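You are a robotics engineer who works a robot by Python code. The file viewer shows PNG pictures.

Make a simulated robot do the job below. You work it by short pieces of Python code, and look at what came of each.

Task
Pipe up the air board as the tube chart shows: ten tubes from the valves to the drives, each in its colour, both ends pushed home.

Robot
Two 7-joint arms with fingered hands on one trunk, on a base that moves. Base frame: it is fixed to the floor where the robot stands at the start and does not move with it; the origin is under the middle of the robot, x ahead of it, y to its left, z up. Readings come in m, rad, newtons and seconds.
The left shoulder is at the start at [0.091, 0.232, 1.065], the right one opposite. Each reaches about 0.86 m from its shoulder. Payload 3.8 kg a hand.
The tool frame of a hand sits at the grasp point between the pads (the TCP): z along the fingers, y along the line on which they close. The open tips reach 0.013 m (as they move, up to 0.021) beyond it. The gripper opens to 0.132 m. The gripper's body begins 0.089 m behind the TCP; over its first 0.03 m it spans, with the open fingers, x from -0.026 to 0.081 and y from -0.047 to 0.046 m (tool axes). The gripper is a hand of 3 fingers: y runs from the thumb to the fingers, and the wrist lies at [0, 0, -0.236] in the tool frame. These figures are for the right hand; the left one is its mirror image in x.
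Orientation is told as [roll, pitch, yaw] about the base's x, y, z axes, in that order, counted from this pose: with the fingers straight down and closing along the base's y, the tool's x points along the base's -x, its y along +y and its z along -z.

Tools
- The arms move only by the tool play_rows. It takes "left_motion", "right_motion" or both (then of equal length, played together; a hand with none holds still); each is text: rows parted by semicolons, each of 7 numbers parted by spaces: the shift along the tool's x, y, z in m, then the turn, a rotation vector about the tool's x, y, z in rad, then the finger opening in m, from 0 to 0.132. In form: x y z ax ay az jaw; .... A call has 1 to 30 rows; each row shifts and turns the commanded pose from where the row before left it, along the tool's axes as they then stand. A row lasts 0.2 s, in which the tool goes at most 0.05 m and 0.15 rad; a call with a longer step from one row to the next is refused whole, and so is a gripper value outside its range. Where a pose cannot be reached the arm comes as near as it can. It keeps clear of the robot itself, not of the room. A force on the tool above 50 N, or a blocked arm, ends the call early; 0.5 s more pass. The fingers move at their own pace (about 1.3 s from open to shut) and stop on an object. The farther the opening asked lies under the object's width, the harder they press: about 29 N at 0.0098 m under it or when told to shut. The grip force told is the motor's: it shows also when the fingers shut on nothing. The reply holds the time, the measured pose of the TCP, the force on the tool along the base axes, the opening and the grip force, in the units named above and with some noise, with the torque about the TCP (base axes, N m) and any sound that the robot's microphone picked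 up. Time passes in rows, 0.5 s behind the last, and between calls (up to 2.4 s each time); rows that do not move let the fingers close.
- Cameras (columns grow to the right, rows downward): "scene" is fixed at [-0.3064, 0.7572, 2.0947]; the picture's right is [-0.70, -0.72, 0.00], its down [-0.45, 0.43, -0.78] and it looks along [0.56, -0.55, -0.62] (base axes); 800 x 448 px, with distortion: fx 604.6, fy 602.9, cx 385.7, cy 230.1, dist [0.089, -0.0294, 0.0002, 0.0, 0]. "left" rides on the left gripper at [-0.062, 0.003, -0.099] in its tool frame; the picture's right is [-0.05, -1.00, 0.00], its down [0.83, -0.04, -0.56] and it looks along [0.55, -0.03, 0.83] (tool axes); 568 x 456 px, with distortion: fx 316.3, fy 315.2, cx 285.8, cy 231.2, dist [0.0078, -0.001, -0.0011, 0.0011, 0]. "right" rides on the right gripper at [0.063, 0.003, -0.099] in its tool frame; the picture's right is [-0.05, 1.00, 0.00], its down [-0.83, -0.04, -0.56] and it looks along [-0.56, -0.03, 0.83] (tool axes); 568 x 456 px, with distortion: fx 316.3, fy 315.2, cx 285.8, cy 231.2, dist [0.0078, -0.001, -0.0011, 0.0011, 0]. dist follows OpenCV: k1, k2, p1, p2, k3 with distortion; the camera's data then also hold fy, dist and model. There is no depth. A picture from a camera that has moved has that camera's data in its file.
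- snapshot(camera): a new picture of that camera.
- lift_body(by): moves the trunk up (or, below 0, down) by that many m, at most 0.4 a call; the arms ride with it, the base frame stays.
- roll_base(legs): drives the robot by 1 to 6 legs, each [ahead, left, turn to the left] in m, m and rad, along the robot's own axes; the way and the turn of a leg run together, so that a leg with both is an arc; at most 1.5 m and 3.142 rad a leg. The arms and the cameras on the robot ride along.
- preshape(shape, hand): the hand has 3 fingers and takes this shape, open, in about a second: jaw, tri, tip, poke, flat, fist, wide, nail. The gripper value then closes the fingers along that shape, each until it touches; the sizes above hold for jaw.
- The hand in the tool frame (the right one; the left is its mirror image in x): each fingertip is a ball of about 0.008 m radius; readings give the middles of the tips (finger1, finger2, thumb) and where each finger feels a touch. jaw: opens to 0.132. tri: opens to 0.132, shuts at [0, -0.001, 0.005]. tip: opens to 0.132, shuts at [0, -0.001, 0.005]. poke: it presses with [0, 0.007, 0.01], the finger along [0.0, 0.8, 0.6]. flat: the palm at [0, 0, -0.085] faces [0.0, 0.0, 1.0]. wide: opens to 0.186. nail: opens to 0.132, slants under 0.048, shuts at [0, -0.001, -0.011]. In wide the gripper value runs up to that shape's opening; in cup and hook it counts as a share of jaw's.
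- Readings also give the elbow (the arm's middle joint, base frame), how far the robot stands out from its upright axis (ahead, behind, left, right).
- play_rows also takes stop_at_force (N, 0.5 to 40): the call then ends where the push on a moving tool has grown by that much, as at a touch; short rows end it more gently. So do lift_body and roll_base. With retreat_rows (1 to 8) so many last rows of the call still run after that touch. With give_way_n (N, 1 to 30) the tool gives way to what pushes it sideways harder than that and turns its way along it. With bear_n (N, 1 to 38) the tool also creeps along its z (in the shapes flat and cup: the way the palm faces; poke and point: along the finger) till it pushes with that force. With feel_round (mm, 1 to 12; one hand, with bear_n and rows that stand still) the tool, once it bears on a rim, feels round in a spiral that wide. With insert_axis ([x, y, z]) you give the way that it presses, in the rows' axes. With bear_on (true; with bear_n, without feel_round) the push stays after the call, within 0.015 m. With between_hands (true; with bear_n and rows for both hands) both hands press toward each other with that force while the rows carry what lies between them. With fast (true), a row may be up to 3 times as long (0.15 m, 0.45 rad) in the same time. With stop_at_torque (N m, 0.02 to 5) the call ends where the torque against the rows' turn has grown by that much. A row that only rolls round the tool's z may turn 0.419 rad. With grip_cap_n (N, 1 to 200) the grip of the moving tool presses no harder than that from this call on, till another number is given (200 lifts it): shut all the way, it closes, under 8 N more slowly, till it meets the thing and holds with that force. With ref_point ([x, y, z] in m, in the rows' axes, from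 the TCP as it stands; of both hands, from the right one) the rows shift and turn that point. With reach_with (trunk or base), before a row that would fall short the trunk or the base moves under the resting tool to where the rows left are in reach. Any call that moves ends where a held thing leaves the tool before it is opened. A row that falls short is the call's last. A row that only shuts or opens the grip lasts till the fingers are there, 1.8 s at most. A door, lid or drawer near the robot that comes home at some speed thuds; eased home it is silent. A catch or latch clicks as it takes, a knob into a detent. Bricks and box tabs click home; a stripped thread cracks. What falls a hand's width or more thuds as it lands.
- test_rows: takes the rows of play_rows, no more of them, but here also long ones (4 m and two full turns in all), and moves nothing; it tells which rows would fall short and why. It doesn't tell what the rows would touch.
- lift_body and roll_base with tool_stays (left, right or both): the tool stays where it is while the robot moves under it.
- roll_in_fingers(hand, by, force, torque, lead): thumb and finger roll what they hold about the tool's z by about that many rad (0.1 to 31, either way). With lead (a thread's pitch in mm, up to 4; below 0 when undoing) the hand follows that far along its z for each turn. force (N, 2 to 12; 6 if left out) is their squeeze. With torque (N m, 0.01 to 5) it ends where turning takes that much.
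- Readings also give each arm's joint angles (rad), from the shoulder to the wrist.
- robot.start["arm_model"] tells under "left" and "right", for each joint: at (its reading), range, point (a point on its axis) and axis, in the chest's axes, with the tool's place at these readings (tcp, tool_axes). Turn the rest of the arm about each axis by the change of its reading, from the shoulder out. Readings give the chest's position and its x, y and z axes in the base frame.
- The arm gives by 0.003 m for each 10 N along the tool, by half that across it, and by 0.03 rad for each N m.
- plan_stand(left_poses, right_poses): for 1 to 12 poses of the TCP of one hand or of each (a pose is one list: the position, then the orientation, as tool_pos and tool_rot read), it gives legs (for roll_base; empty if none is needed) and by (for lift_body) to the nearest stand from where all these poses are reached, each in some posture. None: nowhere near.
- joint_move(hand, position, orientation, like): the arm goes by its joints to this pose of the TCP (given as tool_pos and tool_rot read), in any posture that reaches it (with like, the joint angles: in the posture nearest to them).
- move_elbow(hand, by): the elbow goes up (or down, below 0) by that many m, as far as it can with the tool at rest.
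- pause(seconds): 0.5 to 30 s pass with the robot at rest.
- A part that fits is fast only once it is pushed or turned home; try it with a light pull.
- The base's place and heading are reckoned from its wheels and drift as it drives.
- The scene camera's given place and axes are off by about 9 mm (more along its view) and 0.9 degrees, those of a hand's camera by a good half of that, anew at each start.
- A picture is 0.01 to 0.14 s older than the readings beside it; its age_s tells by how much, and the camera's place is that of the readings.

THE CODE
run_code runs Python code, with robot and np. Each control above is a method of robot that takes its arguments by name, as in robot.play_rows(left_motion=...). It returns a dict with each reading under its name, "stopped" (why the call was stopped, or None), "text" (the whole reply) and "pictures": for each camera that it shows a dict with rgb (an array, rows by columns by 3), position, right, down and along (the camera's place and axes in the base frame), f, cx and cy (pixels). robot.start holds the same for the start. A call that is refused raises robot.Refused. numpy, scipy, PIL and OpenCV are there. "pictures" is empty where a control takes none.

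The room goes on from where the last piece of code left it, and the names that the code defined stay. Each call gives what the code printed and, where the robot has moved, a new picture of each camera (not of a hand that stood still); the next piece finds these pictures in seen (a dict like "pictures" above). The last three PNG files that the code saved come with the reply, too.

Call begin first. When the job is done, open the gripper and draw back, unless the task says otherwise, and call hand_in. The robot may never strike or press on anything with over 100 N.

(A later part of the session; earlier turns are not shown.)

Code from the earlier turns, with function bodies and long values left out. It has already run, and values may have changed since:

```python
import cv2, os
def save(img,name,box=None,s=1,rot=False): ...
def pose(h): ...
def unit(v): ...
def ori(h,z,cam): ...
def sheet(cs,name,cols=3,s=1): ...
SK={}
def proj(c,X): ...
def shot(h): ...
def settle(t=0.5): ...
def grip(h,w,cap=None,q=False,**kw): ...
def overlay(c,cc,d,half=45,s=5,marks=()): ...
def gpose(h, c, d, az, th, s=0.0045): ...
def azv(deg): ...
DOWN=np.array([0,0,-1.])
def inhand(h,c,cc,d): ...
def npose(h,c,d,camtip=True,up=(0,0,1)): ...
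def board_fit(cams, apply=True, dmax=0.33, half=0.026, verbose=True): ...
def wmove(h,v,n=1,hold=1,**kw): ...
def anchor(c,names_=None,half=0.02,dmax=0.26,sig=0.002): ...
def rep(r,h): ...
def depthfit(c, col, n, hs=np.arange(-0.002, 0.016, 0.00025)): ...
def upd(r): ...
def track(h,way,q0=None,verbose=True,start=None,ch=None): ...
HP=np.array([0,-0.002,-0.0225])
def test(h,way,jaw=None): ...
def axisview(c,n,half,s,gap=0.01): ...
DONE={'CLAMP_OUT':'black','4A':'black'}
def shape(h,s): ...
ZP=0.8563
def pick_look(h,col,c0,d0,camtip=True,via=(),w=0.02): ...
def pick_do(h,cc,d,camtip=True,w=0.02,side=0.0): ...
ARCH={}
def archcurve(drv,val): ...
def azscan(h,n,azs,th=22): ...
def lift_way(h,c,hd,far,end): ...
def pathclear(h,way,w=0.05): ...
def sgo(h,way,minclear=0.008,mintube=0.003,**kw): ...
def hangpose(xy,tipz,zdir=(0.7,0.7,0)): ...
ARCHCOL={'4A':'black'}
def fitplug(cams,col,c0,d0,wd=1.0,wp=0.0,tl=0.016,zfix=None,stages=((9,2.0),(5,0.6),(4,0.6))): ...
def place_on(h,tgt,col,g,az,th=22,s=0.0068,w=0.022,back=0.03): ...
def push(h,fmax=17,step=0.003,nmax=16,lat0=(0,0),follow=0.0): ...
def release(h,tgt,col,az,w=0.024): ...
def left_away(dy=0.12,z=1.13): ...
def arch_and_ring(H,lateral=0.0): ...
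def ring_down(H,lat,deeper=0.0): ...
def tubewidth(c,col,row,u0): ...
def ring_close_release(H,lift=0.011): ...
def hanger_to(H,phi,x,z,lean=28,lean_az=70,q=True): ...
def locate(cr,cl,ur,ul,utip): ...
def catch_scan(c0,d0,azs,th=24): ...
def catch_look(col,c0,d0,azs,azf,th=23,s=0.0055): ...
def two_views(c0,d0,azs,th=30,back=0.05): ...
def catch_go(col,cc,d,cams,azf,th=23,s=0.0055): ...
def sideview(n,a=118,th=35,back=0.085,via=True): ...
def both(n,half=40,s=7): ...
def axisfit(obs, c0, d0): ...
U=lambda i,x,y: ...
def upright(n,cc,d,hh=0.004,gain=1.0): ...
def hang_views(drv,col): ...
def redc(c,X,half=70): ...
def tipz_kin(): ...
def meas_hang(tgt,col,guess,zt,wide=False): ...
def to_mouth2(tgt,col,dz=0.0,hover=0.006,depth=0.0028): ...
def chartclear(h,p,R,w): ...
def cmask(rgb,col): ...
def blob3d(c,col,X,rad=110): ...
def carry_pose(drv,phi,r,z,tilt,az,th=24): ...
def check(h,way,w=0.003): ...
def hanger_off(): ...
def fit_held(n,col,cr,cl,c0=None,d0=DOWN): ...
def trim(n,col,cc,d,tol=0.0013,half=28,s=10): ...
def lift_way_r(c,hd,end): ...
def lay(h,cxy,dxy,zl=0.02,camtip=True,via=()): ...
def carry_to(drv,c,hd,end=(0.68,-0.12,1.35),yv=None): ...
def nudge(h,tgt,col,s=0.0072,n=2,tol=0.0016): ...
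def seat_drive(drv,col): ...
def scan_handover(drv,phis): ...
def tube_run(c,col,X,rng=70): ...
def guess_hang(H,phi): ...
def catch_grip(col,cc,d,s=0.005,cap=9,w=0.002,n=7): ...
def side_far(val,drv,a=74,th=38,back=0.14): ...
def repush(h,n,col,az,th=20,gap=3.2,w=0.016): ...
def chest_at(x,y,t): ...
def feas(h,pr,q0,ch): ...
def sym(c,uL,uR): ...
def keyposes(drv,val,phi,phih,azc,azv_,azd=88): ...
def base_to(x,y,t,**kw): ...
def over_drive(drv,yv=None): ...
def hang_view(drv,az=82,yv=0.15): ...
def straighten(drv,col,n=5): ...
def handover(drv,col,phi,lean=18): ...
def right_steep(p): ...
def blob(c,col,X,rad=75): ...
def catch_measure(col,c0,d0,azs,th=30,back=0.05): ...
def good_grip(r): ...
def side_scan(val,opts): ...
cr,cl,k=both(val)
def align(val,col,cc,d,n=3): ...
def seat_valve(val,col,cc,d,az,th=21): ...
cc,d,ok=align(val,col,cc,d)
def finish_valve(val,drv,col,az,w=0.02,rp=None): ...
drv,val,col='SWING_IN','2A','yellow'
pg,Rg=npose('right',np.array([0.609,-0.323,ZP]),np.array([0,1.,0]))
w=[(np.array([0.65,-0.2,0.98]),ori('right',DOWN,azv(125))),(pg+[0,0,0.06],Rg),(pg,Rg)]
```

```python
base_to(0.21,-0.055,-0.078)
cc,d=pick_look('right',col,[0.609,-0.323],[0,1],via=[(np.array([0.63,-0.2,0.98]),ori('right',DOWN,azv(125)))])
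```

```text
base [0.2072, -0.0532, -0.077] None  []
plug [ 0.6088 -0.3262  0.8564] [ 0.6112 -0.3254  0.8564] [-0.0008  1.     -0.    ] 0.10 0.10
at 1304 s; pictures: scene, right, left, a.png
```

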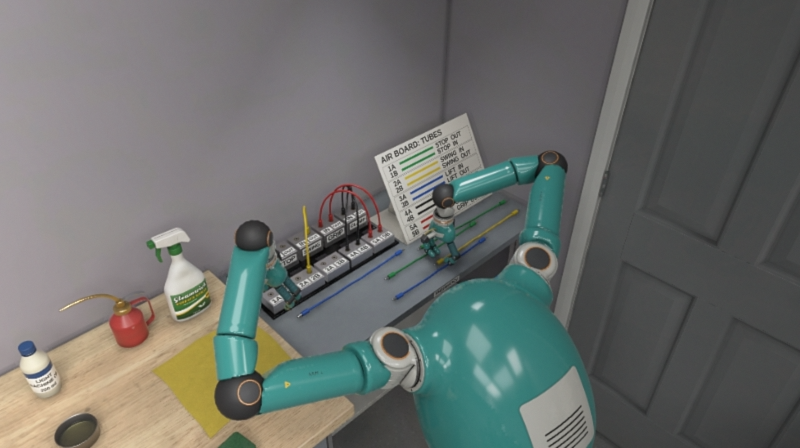

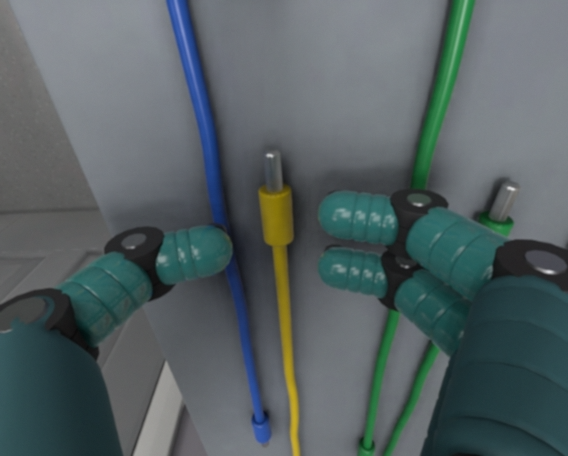

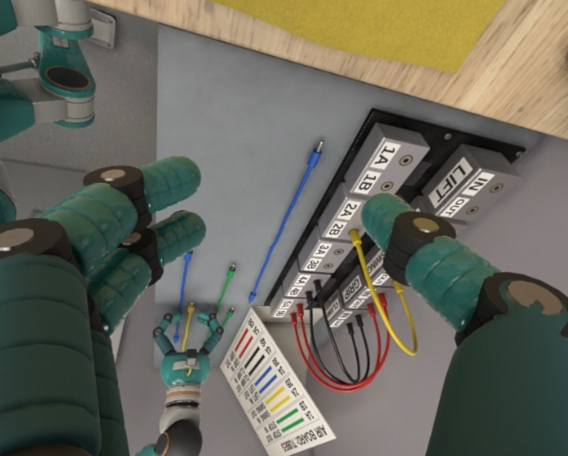

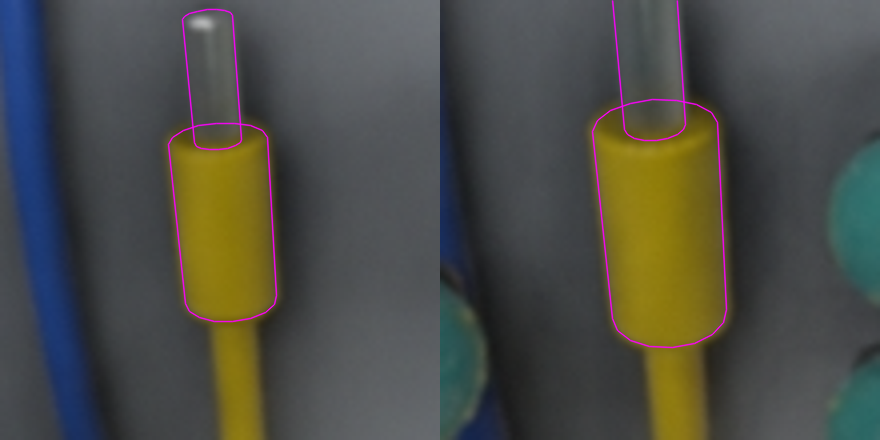

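```python
pick_do('right',cc,d,w=0.018,side=0.0005)
r=settle();t=r.get('right_touch');print(t,r['right_grip_width'])
```

```text
down [ 0.6126 -0.3268  0.8492] [-0.0989 -1.4317  4.3002] [0.6, -1.1, 2.9]
  p [ 0.6129 -0.3272  0.8712] F [-0.1, 0.31, -0.16] w 0.0062 g 8.6   [[0.011, 0.0041, -0.0087], [-0.0075, 0.0051, -0.0064], [0.0014, -0.0058, -0.0082]]
   tips [[0.012, 0.0096, -0.011], [-0.0124, 0.0102, -0.0112], [0.0005, -0.0134, -0.0117]]
[[0.0107, 0.0039, -0.009], [-0.0084, 0.0057, -0.0063], [0.0017, -0.0071, -0.0083]] 0.0055
at 1314 s; pictures: scene, right, b.png
```

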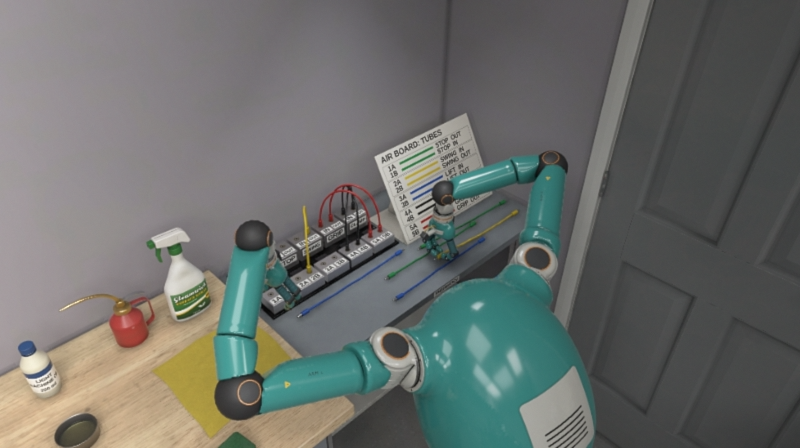

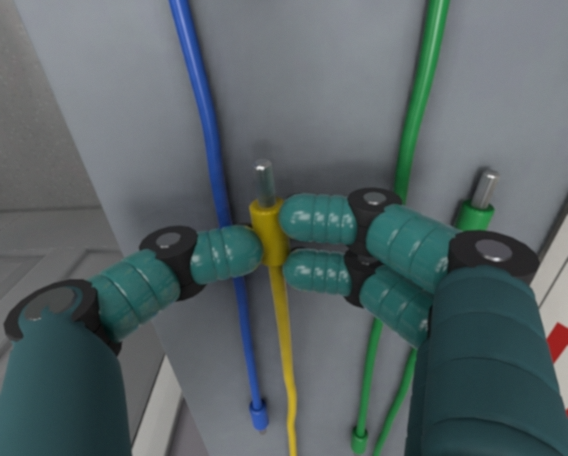

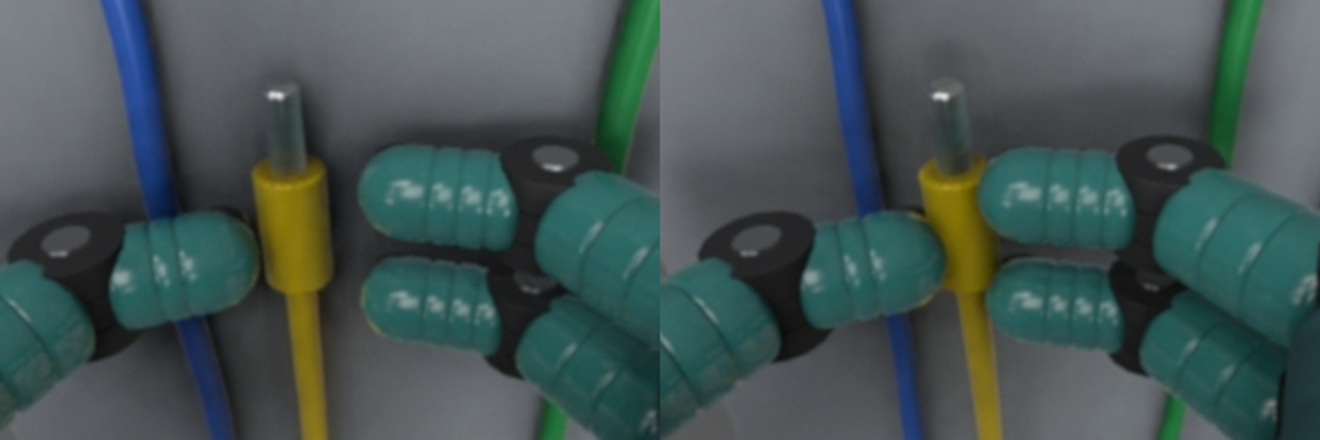

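```python
lay('right',[0.632,-0.06],[0.05,1])
cc,d=pick_look('right',col,[0.632,-0.058],[0.05,1])
pick_do('right',cc,d,w=0.02,side=0)
```

```text
plug [ 0.6334 -0.0599  0.8563] [ 0.6333 -0.0606  0.8564] [ 0.0208  0.9998 -0.    ] 0.06 0.08
down [ 0.633  -0.059   0.8471] [-1.3214  1.5924  2.2058] [0.0, -0.7, 4.1]
  p [ 0.6336 -0.0601  0.8696] F [-0.18, 0.13, -0.05] w 0.0081 g 9.1   [[0.0122, 0.0049, -0.0114], [-0.0101, 0.005, -0.011], [-0.0001, -0.0077, -0.0099]]
   tips [[0.0124, 0.0115, -0.0107], [-0.0118, 0.0113, -0.0115], [0.0001, -0.0139, -0.0118]]
at 1336 s; pictures: scene, right, a.png, b.png
```

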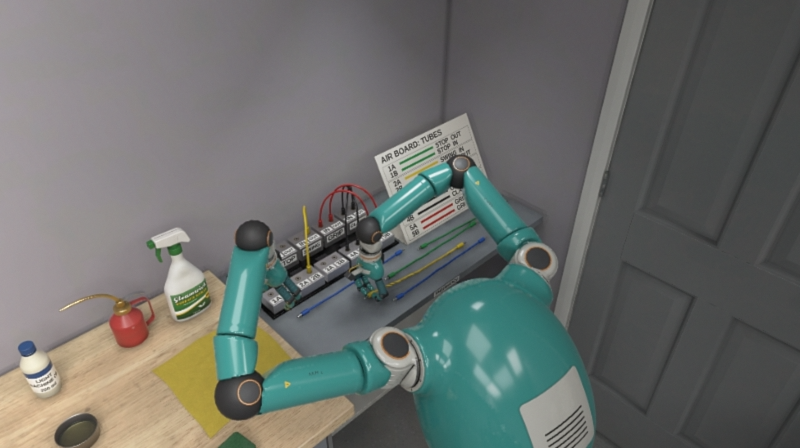

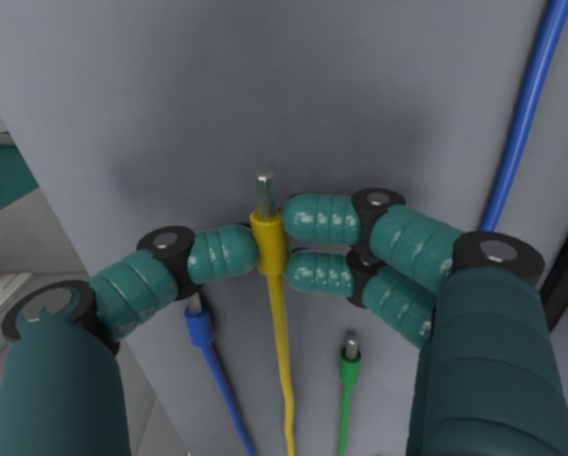

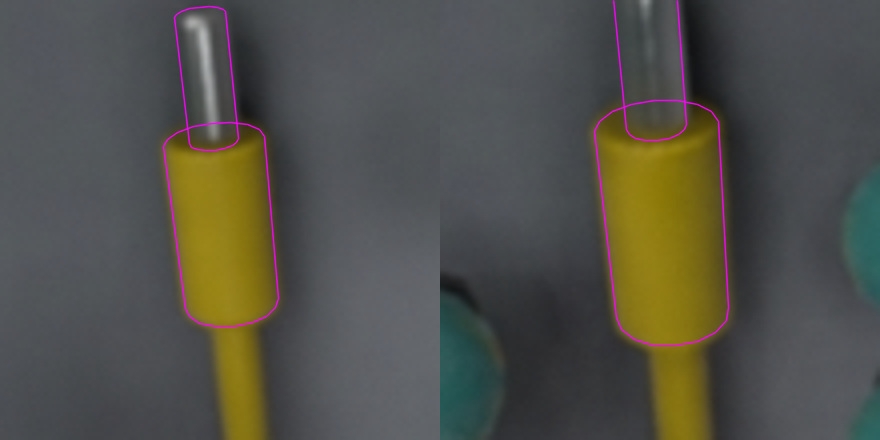

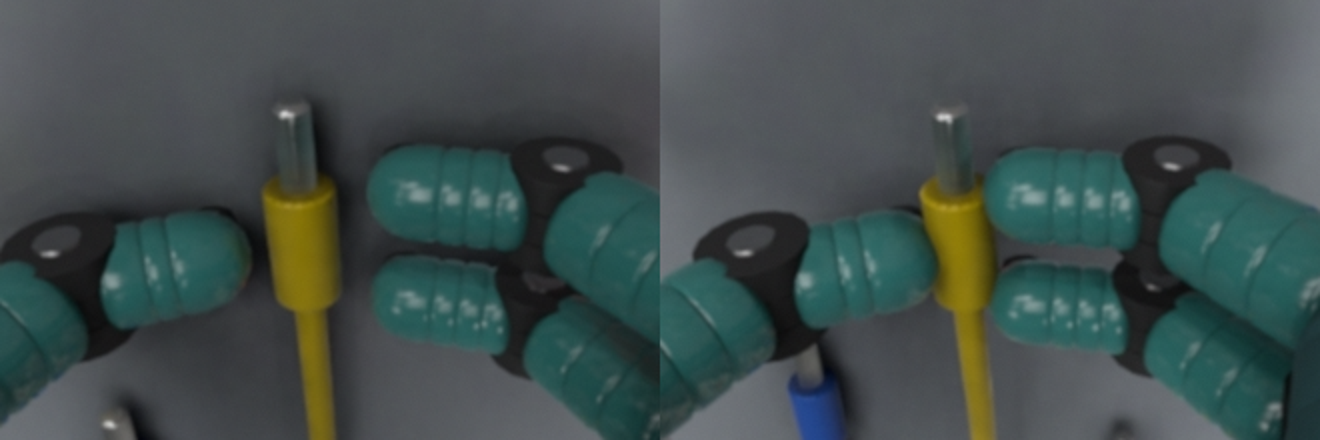

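```python
def over_drive(drv,yv):
    S_=SK[drv]
    way=[hangpose([0.735,yv-0.01],0.95),hangpose([0.82,yv],0.95),hangpose([0.90,(yv+S_[1]+0.05)/2],0.95),hangpose(S_[:2]+[0,0.025],0.94),hangpose(S_[:2],S_[2]+0.013)]
    r=sgo('right',way,dp=0.02,da=0.08);settle(1);rep(r,'right')
r=sgo('right',lift_way('right',cc,d,None,[0.63,-0.06,1.35]),dp=0.02,da=0.1);settle(0.5);rep(r,'right')
base_to(0.293,-0.06,-0.078);settle();board_fit([shot('left')],apply=False,dmax=0.42)
over_drive(drv,0.095);c=hang_view(drv)
g,t=to_mouth2(drv,col,depth=0.0015);print(tipz_kin()-SK[drv][2])
```

```text
p [ 0.6404 -0.0508  1.3482] F [0.6, 0.3, -0.4] w 0.0076 g 9.4   [[0.0115, 0.005, -0.0106], [-0.0096, 0.0051, -0.0101], [0.0, -0.007, -0.0101]]
base [0.2937, -0.0604, -0.076] None  []
board: n 3 / 3 turn 0.0041 shift of 3A [-0.0002  0.0012] rms 0.0001
  p [ 0.958  -0.0265  1.316 ] F [0.2, 0.2, -1.0] w 0.0068 g 9.0   [[0.0108, 0.0054, -0.0089], [-0.0096, 0.0048, -0.0094], [-0.0004, -0.007, -0.0097]]
3 rings dl=[ 1.1 -1.8  0. ] mm res 0.29 px
 hover tip [ 8.8  3.7 12.9] 0.09
 hover tip [3.9 0.5 5.6] 0.09
 hover tip [-0.2  0.2  7.7] 0.07
 down: tip if on top [-0.9  1.7  0.1] gap if in mouth 13.7 [ 0.1088 -0.0003 -0.9941]
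0.00011566923534300777
at 1362 s; pictures: scene, right, left, a.png
```

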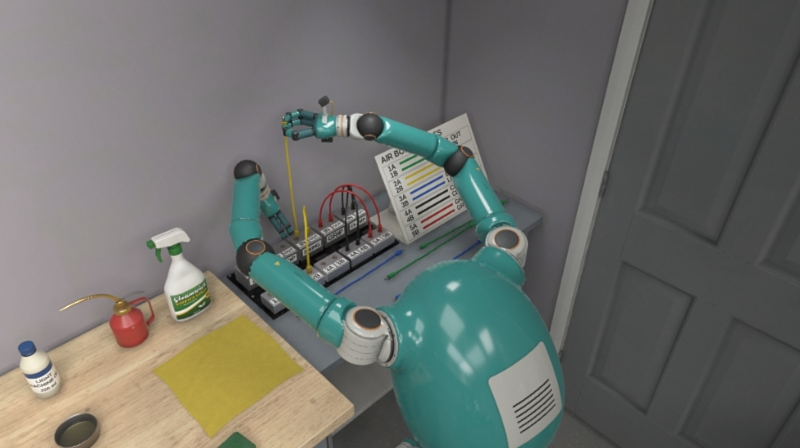

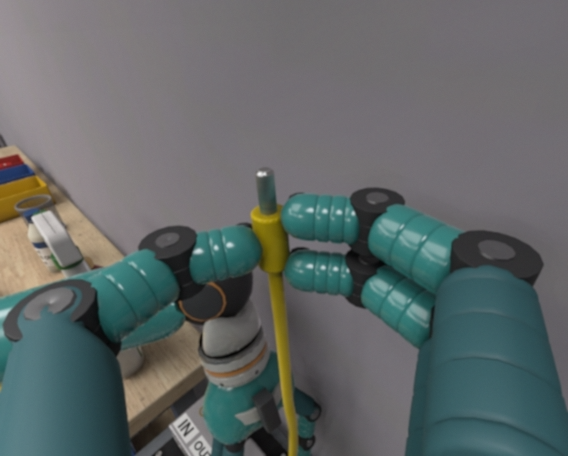

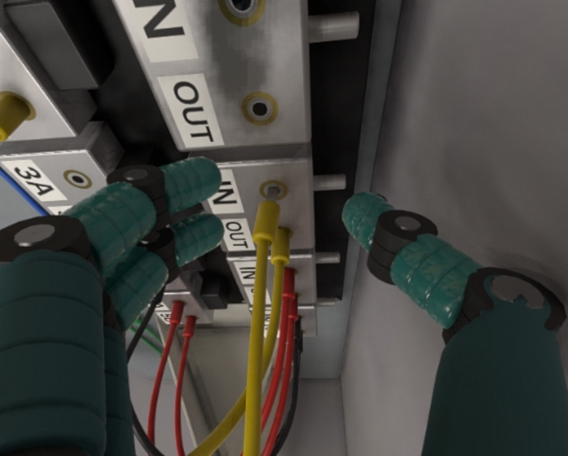

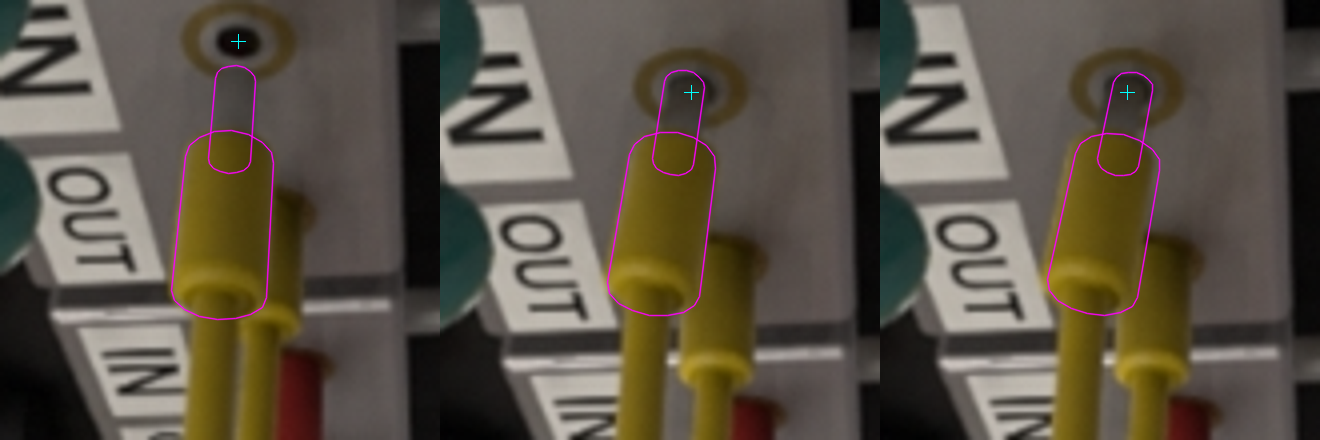

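```python
im,g=place_on('left',drv,col,13.4,88,s=0.0072);g,d2=straighten(drv,col)
g,d2=nudge('left',drv,col);print(d2)
if 11.5<g<14.5 and d2[2]<-0.996: sn=seat_drive(drv,col)
```

```text
hand error [-0.4  0.9 -0. ] gap 13.0 [ 0.0244 -0.0051 -0.9997] 1 rings dl=[ 0.7 -1.2  0.5] mm res 0.02 px
 gap 13.0 [ 0.0244 -0.0058 -0.9997] kin 0.0001 tip [ 0.5  0.3 -3.8]
 off [0.6 0.2 0.7] gap 13.0
[ 0.0243 -0.0059 -0.9997]
  p [ 0.9486 -0.0313  0.9465] F [-0.09, 0.02, 0.13] w 0.0018 g 7.4   [[-0.006, 0.0068, 0.0125], [0.0069, 0.0074, 0.0061], [0.0017, -0.0022, 0.0053]]
 push -2:3N, -2:6N, -2:10N, BINDS | side [-0.3  0.8] w 1.6
at 1372 s; pictures: scene, right, left, a.png, b.png
```

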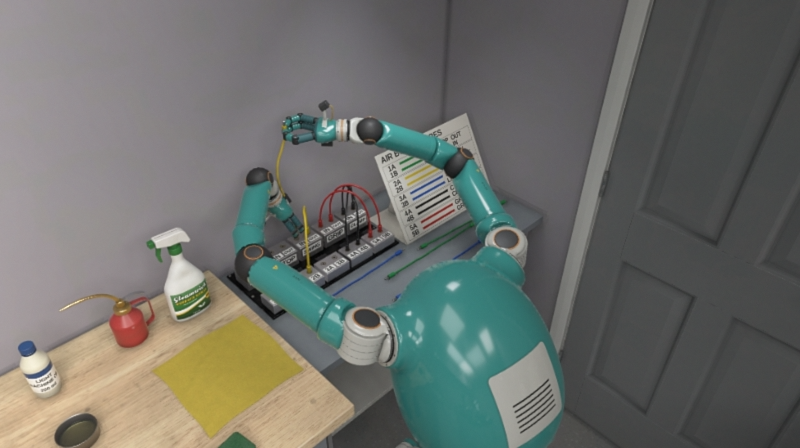

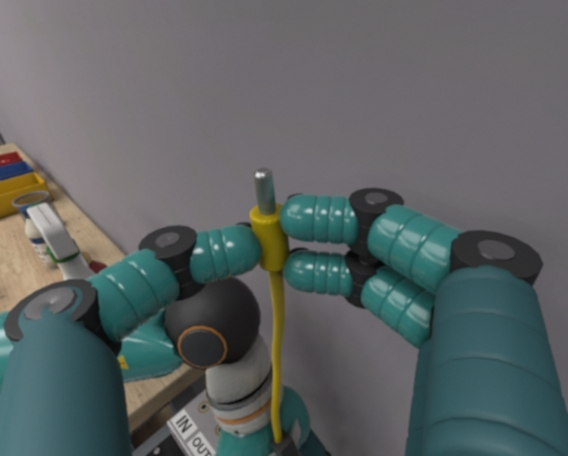

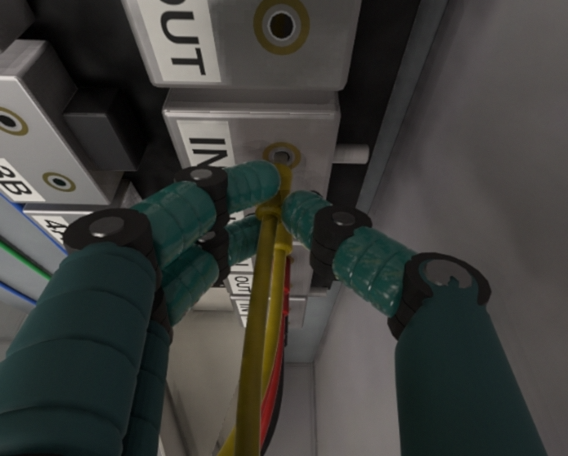

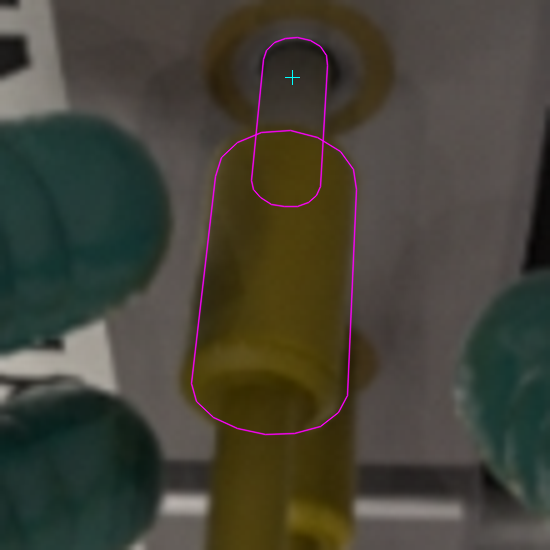

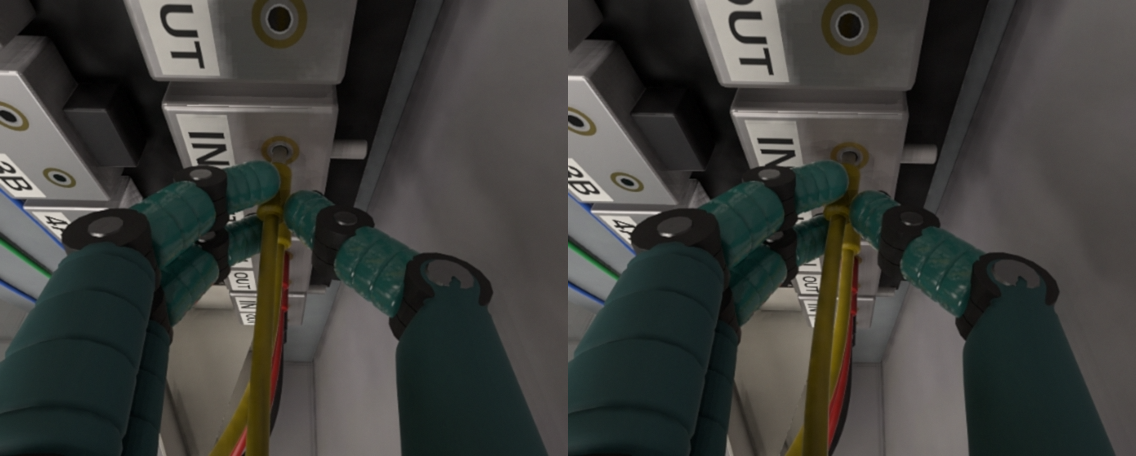

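```python
print(tipz_kin()-SK[drv][2])
wmove('right',[0,0,-0.0005-(tipz_kin()-SK[drv][2])],3,2);settle();print(tipz_kin()-SK[drv][2])
grip('left',0.022,q=True);settle()
c=anchor(shot('left'));g,c2,d2=depthfit(c,col,drv);c3,d3,e=fitplug([c],col,c2,d2,wp=0.3,wd=1);print(g,d2,(c3+d3*0.026-SK[drv])*1000,d3,c['anch'])
save(np.hstack([overlay(c,c2,d2,55,5,[SK[drv]]),overlay(c,c3,d3,55,5,[SK[drv]])]),'a.png')
```

```text
-0.014184119426523312
-0.0016954833813904724
13.48886399377028 [ 0.0343 -0.     -0.9994] [ 0.0337 -0.4067 -3.7735] [ 0.0449  0.0988 -0.9941] 2 rings dl=[-0.2 -0.7  0.6] mm res 0.19 px
at 1376 s; pictures: scene, right, left, a.png
```

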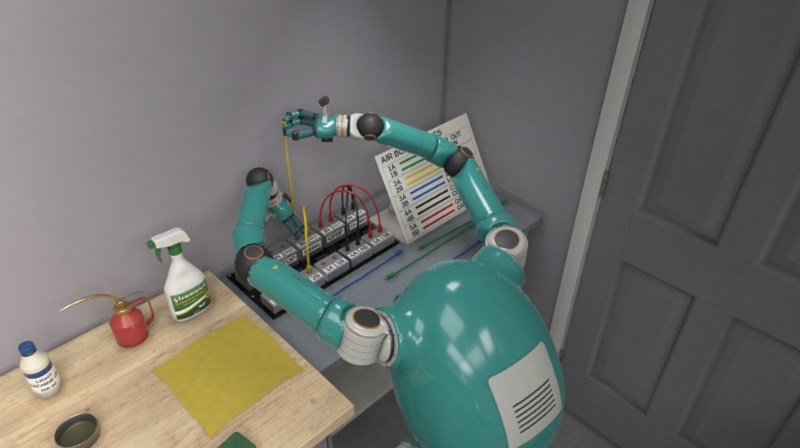

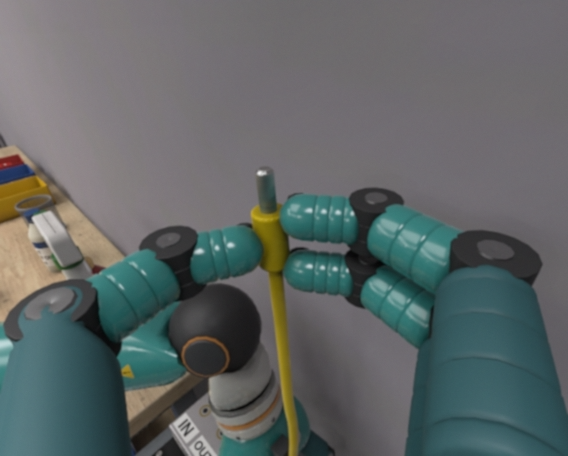

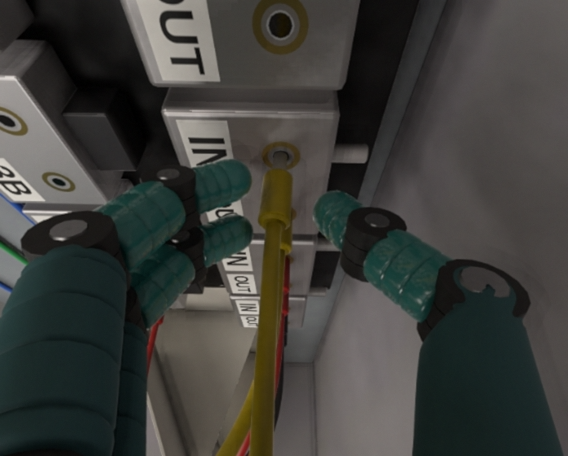

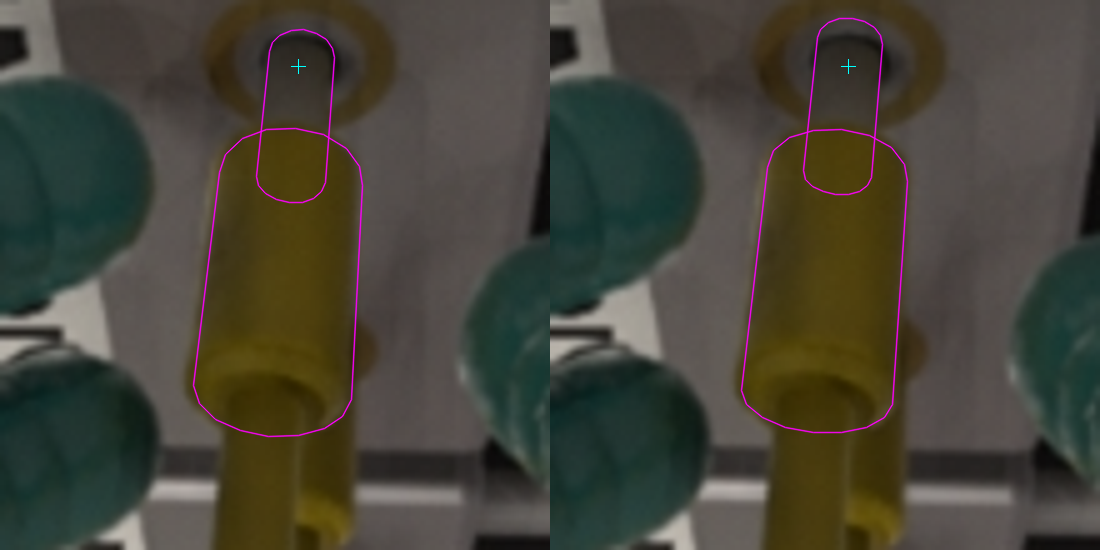

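```python
g,d2=nudge('left',drv,col,s=0.0058,tol=0.0013)
r=grip('left',0.002,cap=10,q=True);r=grip('left',0.002,q=True);rep(r,'left');print(r['left_fingertips'])
c=anchor(shot('left'));g,c2,d2=depthfit(c,col,drv);print(g,d2,inhand('left',c,c2,d2))
save(np.hstack([overlay(c,c2,d2,55,5,[SK[drv]]),axisview(c,drv,55,5,0.0135)]),'a.png')
```

```text
off [ 1.1 -1.9  2.3] gap 13.5
 off [-0.5  1.3 -2.8] gap 13.7
 off [0.7 0.2 0.2] gap 13.2
  p [ 0.9486 -0.032   0.9452] F [-0.12, 0.16, -0.11] w 0.0033 g 7.0   [[-0.0066, 0.0087, 0.0099], [0.0068, 0.0072, 0.0028], [0.0019, -0.0019, 0.0035]]
[[-0.0115, 0.0101, 0.0049], [0.0118, 0.0107, 0.0047], [-0.0008, -0.009, 0.0039]]
14.252058059782335 [ 0.0408 -0.0037 -0.9992] (array([-0.0008,  0.0029,  0.0091]), array([-0.3676, -0.039 ,  0.9292]))
at 1380 s; pictures: scene, left, a.png
```

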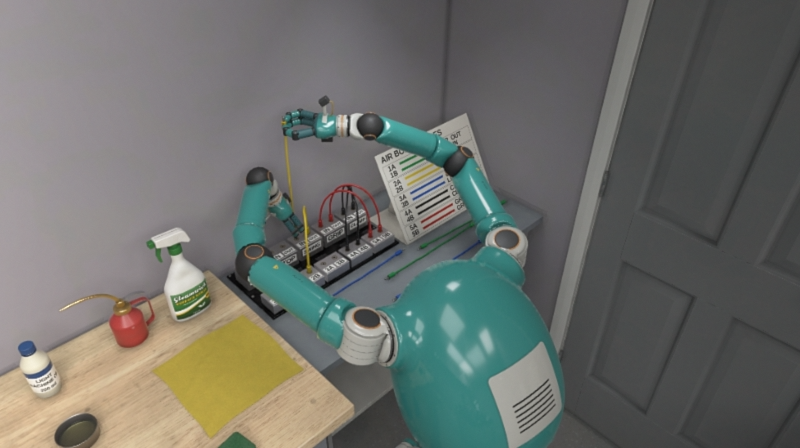

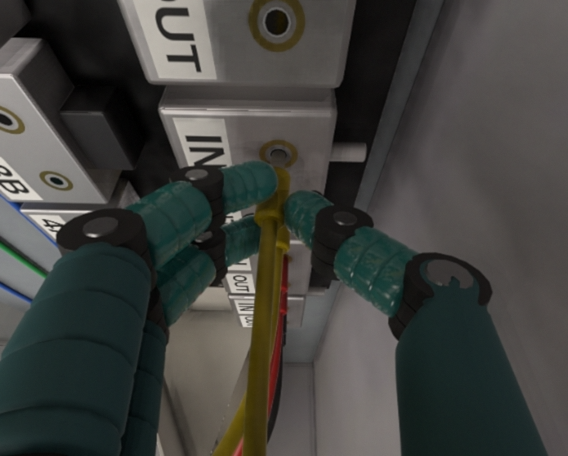

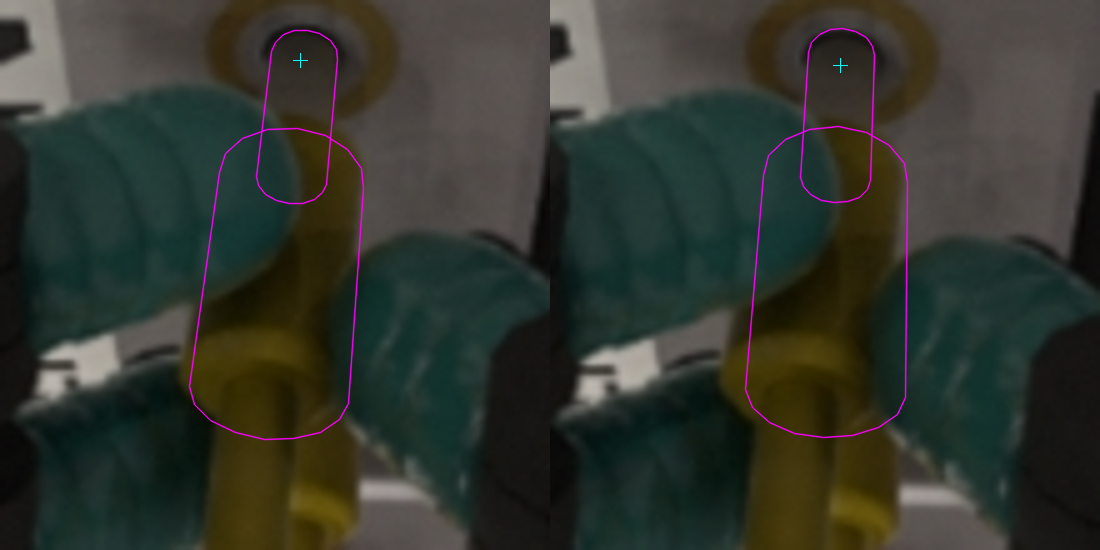

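```python
wmove('left',[0.0016,-0.0005,0],1,2);c=anchor(shot('left'));save(axisview(c,drv,55,5,0.0135),'a.png');print(pose('left')[0])
sn=push('left',follow=0.016)
if sn:
    im,g=release('left',drv,col,88);save(im,'b.png');DONE[drv]=col
```

```text
[ 0.9498 -0.033   0.9458]
 push -1:3N, -3:3N, -8:3N, -9:7N, -9:9N, -12:11N, -15:10N snap, -16:13N, -16:16N | side [0.8 2. ] w 3.4
 final gap -1.0 [-0.011  -0.0246 -0.9996] 2 rings dl=[ 1.4 -1.9  0.3] mm res 0.39 px
at 1393 s; pictures: scene, right, left, a.png, b.png
```

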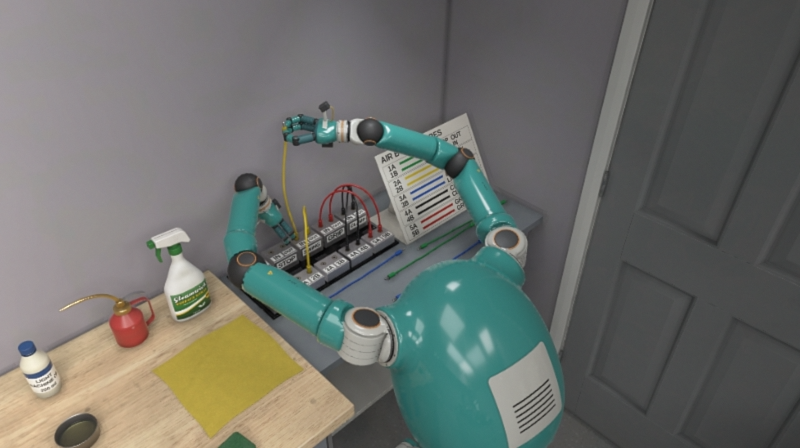

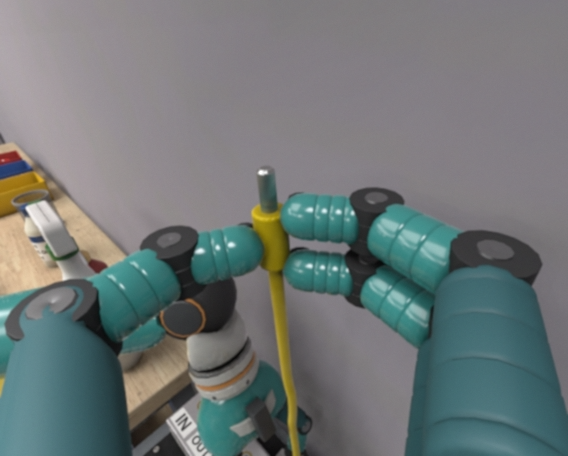

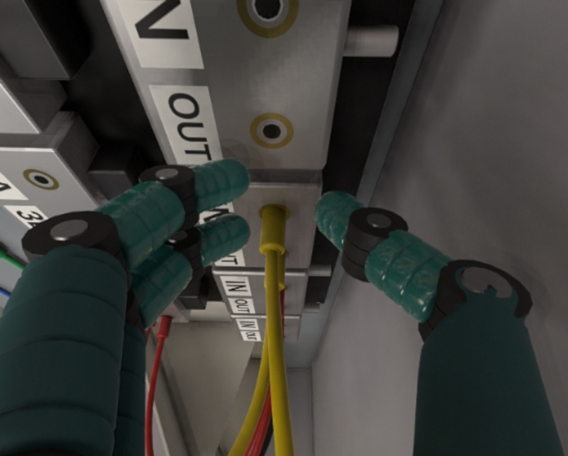

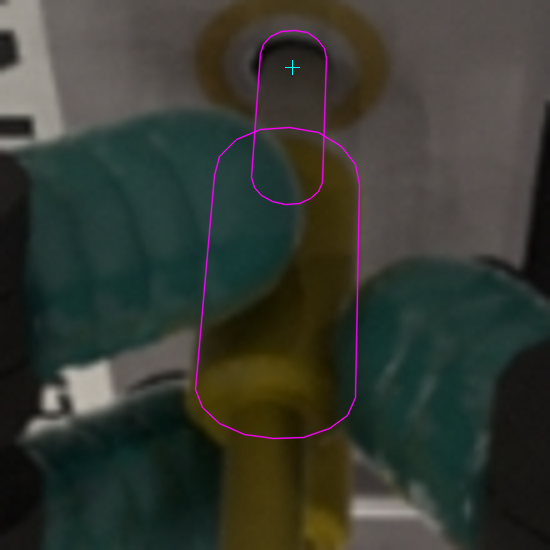

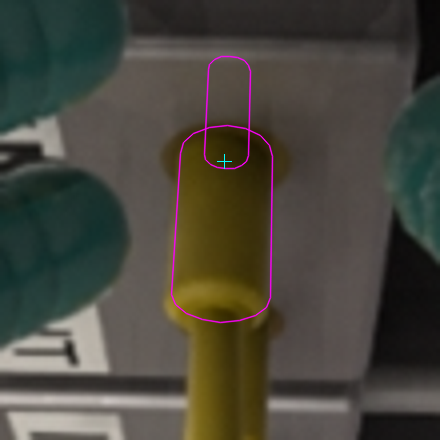

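```python
left_away(0.15);scan_handover(drv,(118,125,132))
azscan('right',val,(150,165,180,195,210))
```

```text
track right margin 0.67 err 0.0000 clear 0.075 cam-valves [ 2.11  0.3  -1.43  1.73 -0.03 -1.31  0.94] [ 0.69 -0.24  1.06]
118 every row is in reach (np.float64(0.07412886329303735), '2B at z0.99 toolz -112') (np.float64(0.014806406528307045), '2B at z1.05 toolz 4')
track right margin 0.64 err 0.0000 clear 0.074 upper-chart [ 2.08  0.4  -1.42  1.88 -0.06 -1.23  0.94] [ 0.69 -0.28  1.06]
125 every row is in reach (np.float64(0.06663630621718011), '2B at z0.98 toolz -68') (np.float64(0.007176916541246722), '2B at z1.05 toolz 4')
track right margin 0.51 err 0.0000 clear 0.067 upper-chart [ 2.03  0.51 -1.4   2.   -0.09 -1.12  0.92] [ 0.69 -0.32  1.06]
132 every row is in reach (np.float64(0.0555978997454097), '2B at z0.98 toolz -56') (np.float64(0.0007834244796018136), '2B at z1.05 toolz 4')
   2A 150 19 mm 2B at z0.92 toolz -12 | 14 mm 2B at z0.93 toolz -1
   2A 165 11 mm 2B at z0.94 toolz -24 | 7 mm 2B at z0.94 toolz -12
   2A 180 1 mm 2B at z0.94 toolz -31 | -2 mm 2B at z0.95 toolz -24
   2A 195 -9 mm 2B at z0.95 toolz -38 | -10 mm 2B at z0.95 toolz -31
   2A 210 -11 mm 2B at z0.96 toolz -56 | -9 mm 2B at z0.98 toolz -56
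at 1395 s; pictures: scene, left
```

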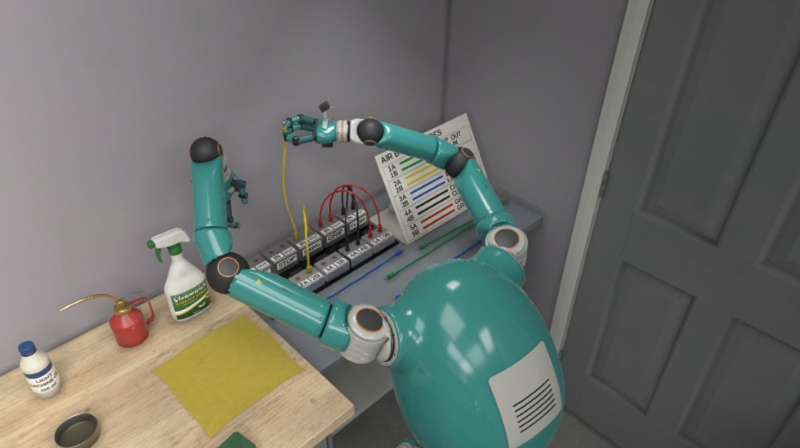

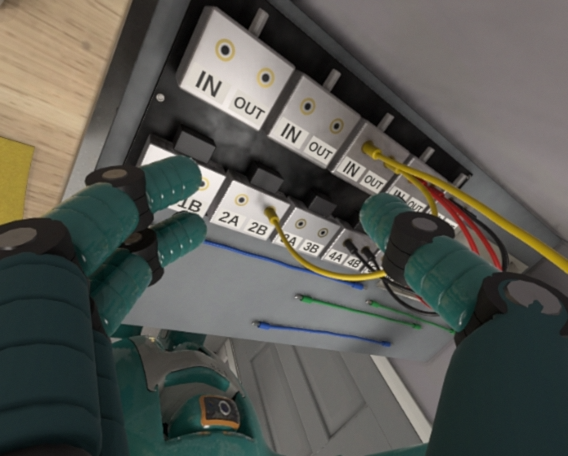

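```python
def tube_run(c,col,X,rng=70):
    u=proj(c,X)[0];m=cmask(c['rgb'],col);m=cv2.morphologyEx(m.astype(np.uint8),cv2.MORPH_CLOSE,np.ones((3,7),np.uint8));y=int(u[1]);row=m[y-3:y+4].mean(0)>0.5
    xs=np.arange(len(row));row&=np.abs(xs-u[0])<rng;n,lab=cv2.connectedComponents(row[None].astype(np.uint8));runs=[(int((lab[0]==i).sum()),float(xs[lab[0]==i].mean())) for i in range(1,n)]
    dep=(X-c['position'])@np.array(c['along']);we=6e-3*316/dep;w,x=min(runs,key=lambda r:abs(r[0]-we)*8+abs(r[1]-u[0]+10));return (u[0]-x)*dep/316,w,runs,we
H,ok=handover(drv,col,124);print(ok)
```

```text
p [0.8338 0.1496 1.0298] F [0.0, 0.1, 0.7] w 0.0057 g 8.8   [[0.0114, 0.0036, -0.0084], [-0.0096, 0.0041, -0.0073], [-0.0001, -0.007, -0.0096]]
lat 0.0096 14 [(14, 261.5), (9, 301.0)] 12.4
lat -0.0037 21 [(21, 282.0)] 21.9
True
at 1409 s; pictures: scene, right, left, a.png
```

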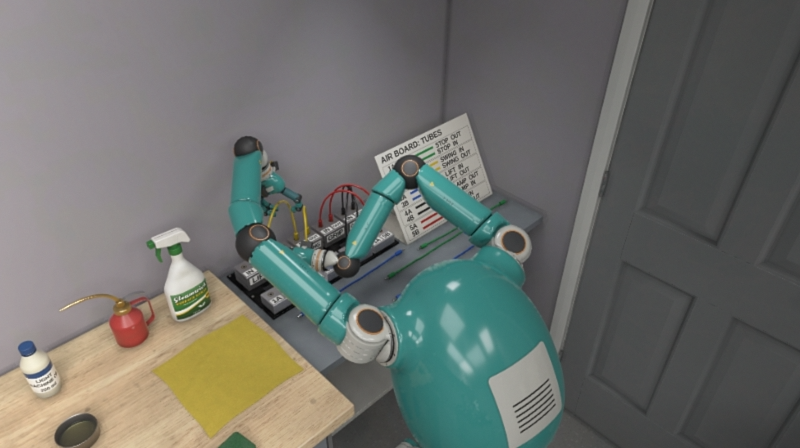

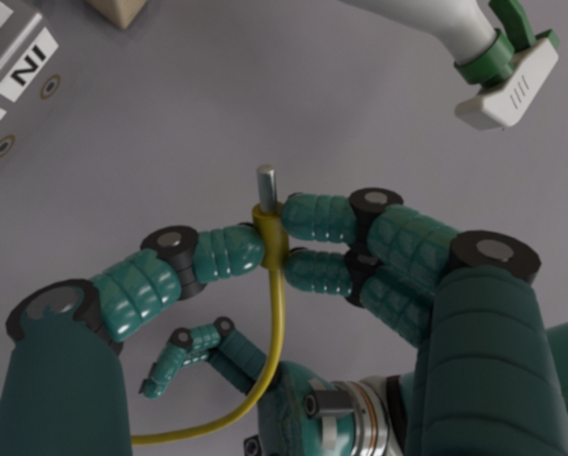

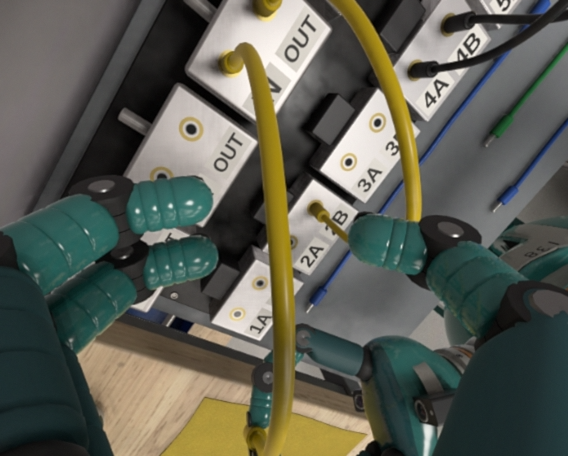

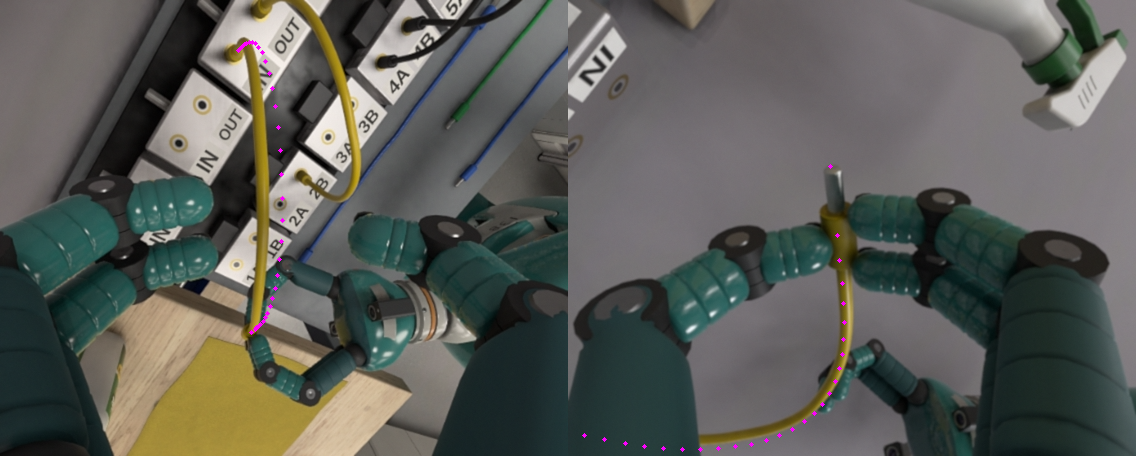

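```python
ring_close_release(H);a=shot('left');b=shot('right');sheet([a,b],'c.png',2)
right_steep((0.69,0.01,1.06))
hanger_to(H,150,0.09,0.15)
def guess_hang(H,phi):
    hp=pose('left')[0]+pose('left')[1]@HP;u=azv(phi-3);return hp+u*0.14+[0,0,-0.083],unit(u*0.69+DOWN*0.72)
c0,d0=guess_hang(H,150);print(c0,d0)
catch_scan(c0,d0,(170,180,190),27)
cams,cc,d,e=catch_measure(col,c0,d0,(180,218))
```

```text
ring w 0.0000 None
hanger clear (np.float64(0.005915435572584583), '2B at z1.05 toolz 4')
[0.7533 0.088  0.9994] [-0.5803  0.3768 -0.722 ]
track right margin 0.36 err 0.0000 clear 0.120 upper-chart [ 2.31  0.38 -1.1   1.16  1.96 -1.59 -0.04] [ 0.68 -0.25  1.14]
   170 every row is in reach (np.float64(0.06683329544181338), '2B at z1.00 toolz -38')
track right margin 0.37 err 0.0000 clear 0.107 upper-chart [ 2.26  0.43 -1.07  1.25  1.94 -1.52 -0.16] [ 0.68 -0.27  1.13]
   180 every row is in reach (np.float64(0.05843301600945579), '2B at z1.00 toolz -45')
track right margin 0.38 err 0.0000 clear 0.096 upper-chart [ 2.21  0.47 -1.04  1.33  1.93 -1.46 -0.3 ] [ 0.69 -0.29  1.12]
   190 every row is in reach (np.float64(0.04955071280768239), '2B at z1.00 toolz -45')
blob [0.7634 0.1066 1.0024] [0.0014 0.0014] fit [0.7633 0.1073 1.0018] [-0.5697  0.4375 -0.6957] 0.21 ['0 rings dl=[0. 0. 0.] mm res 0.00 px', '1 rings dl=[0.5 0.2 0.4] mm res 0.01 px']
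at 1435 s; pictures: scene, right, left, c.png, b.png
```

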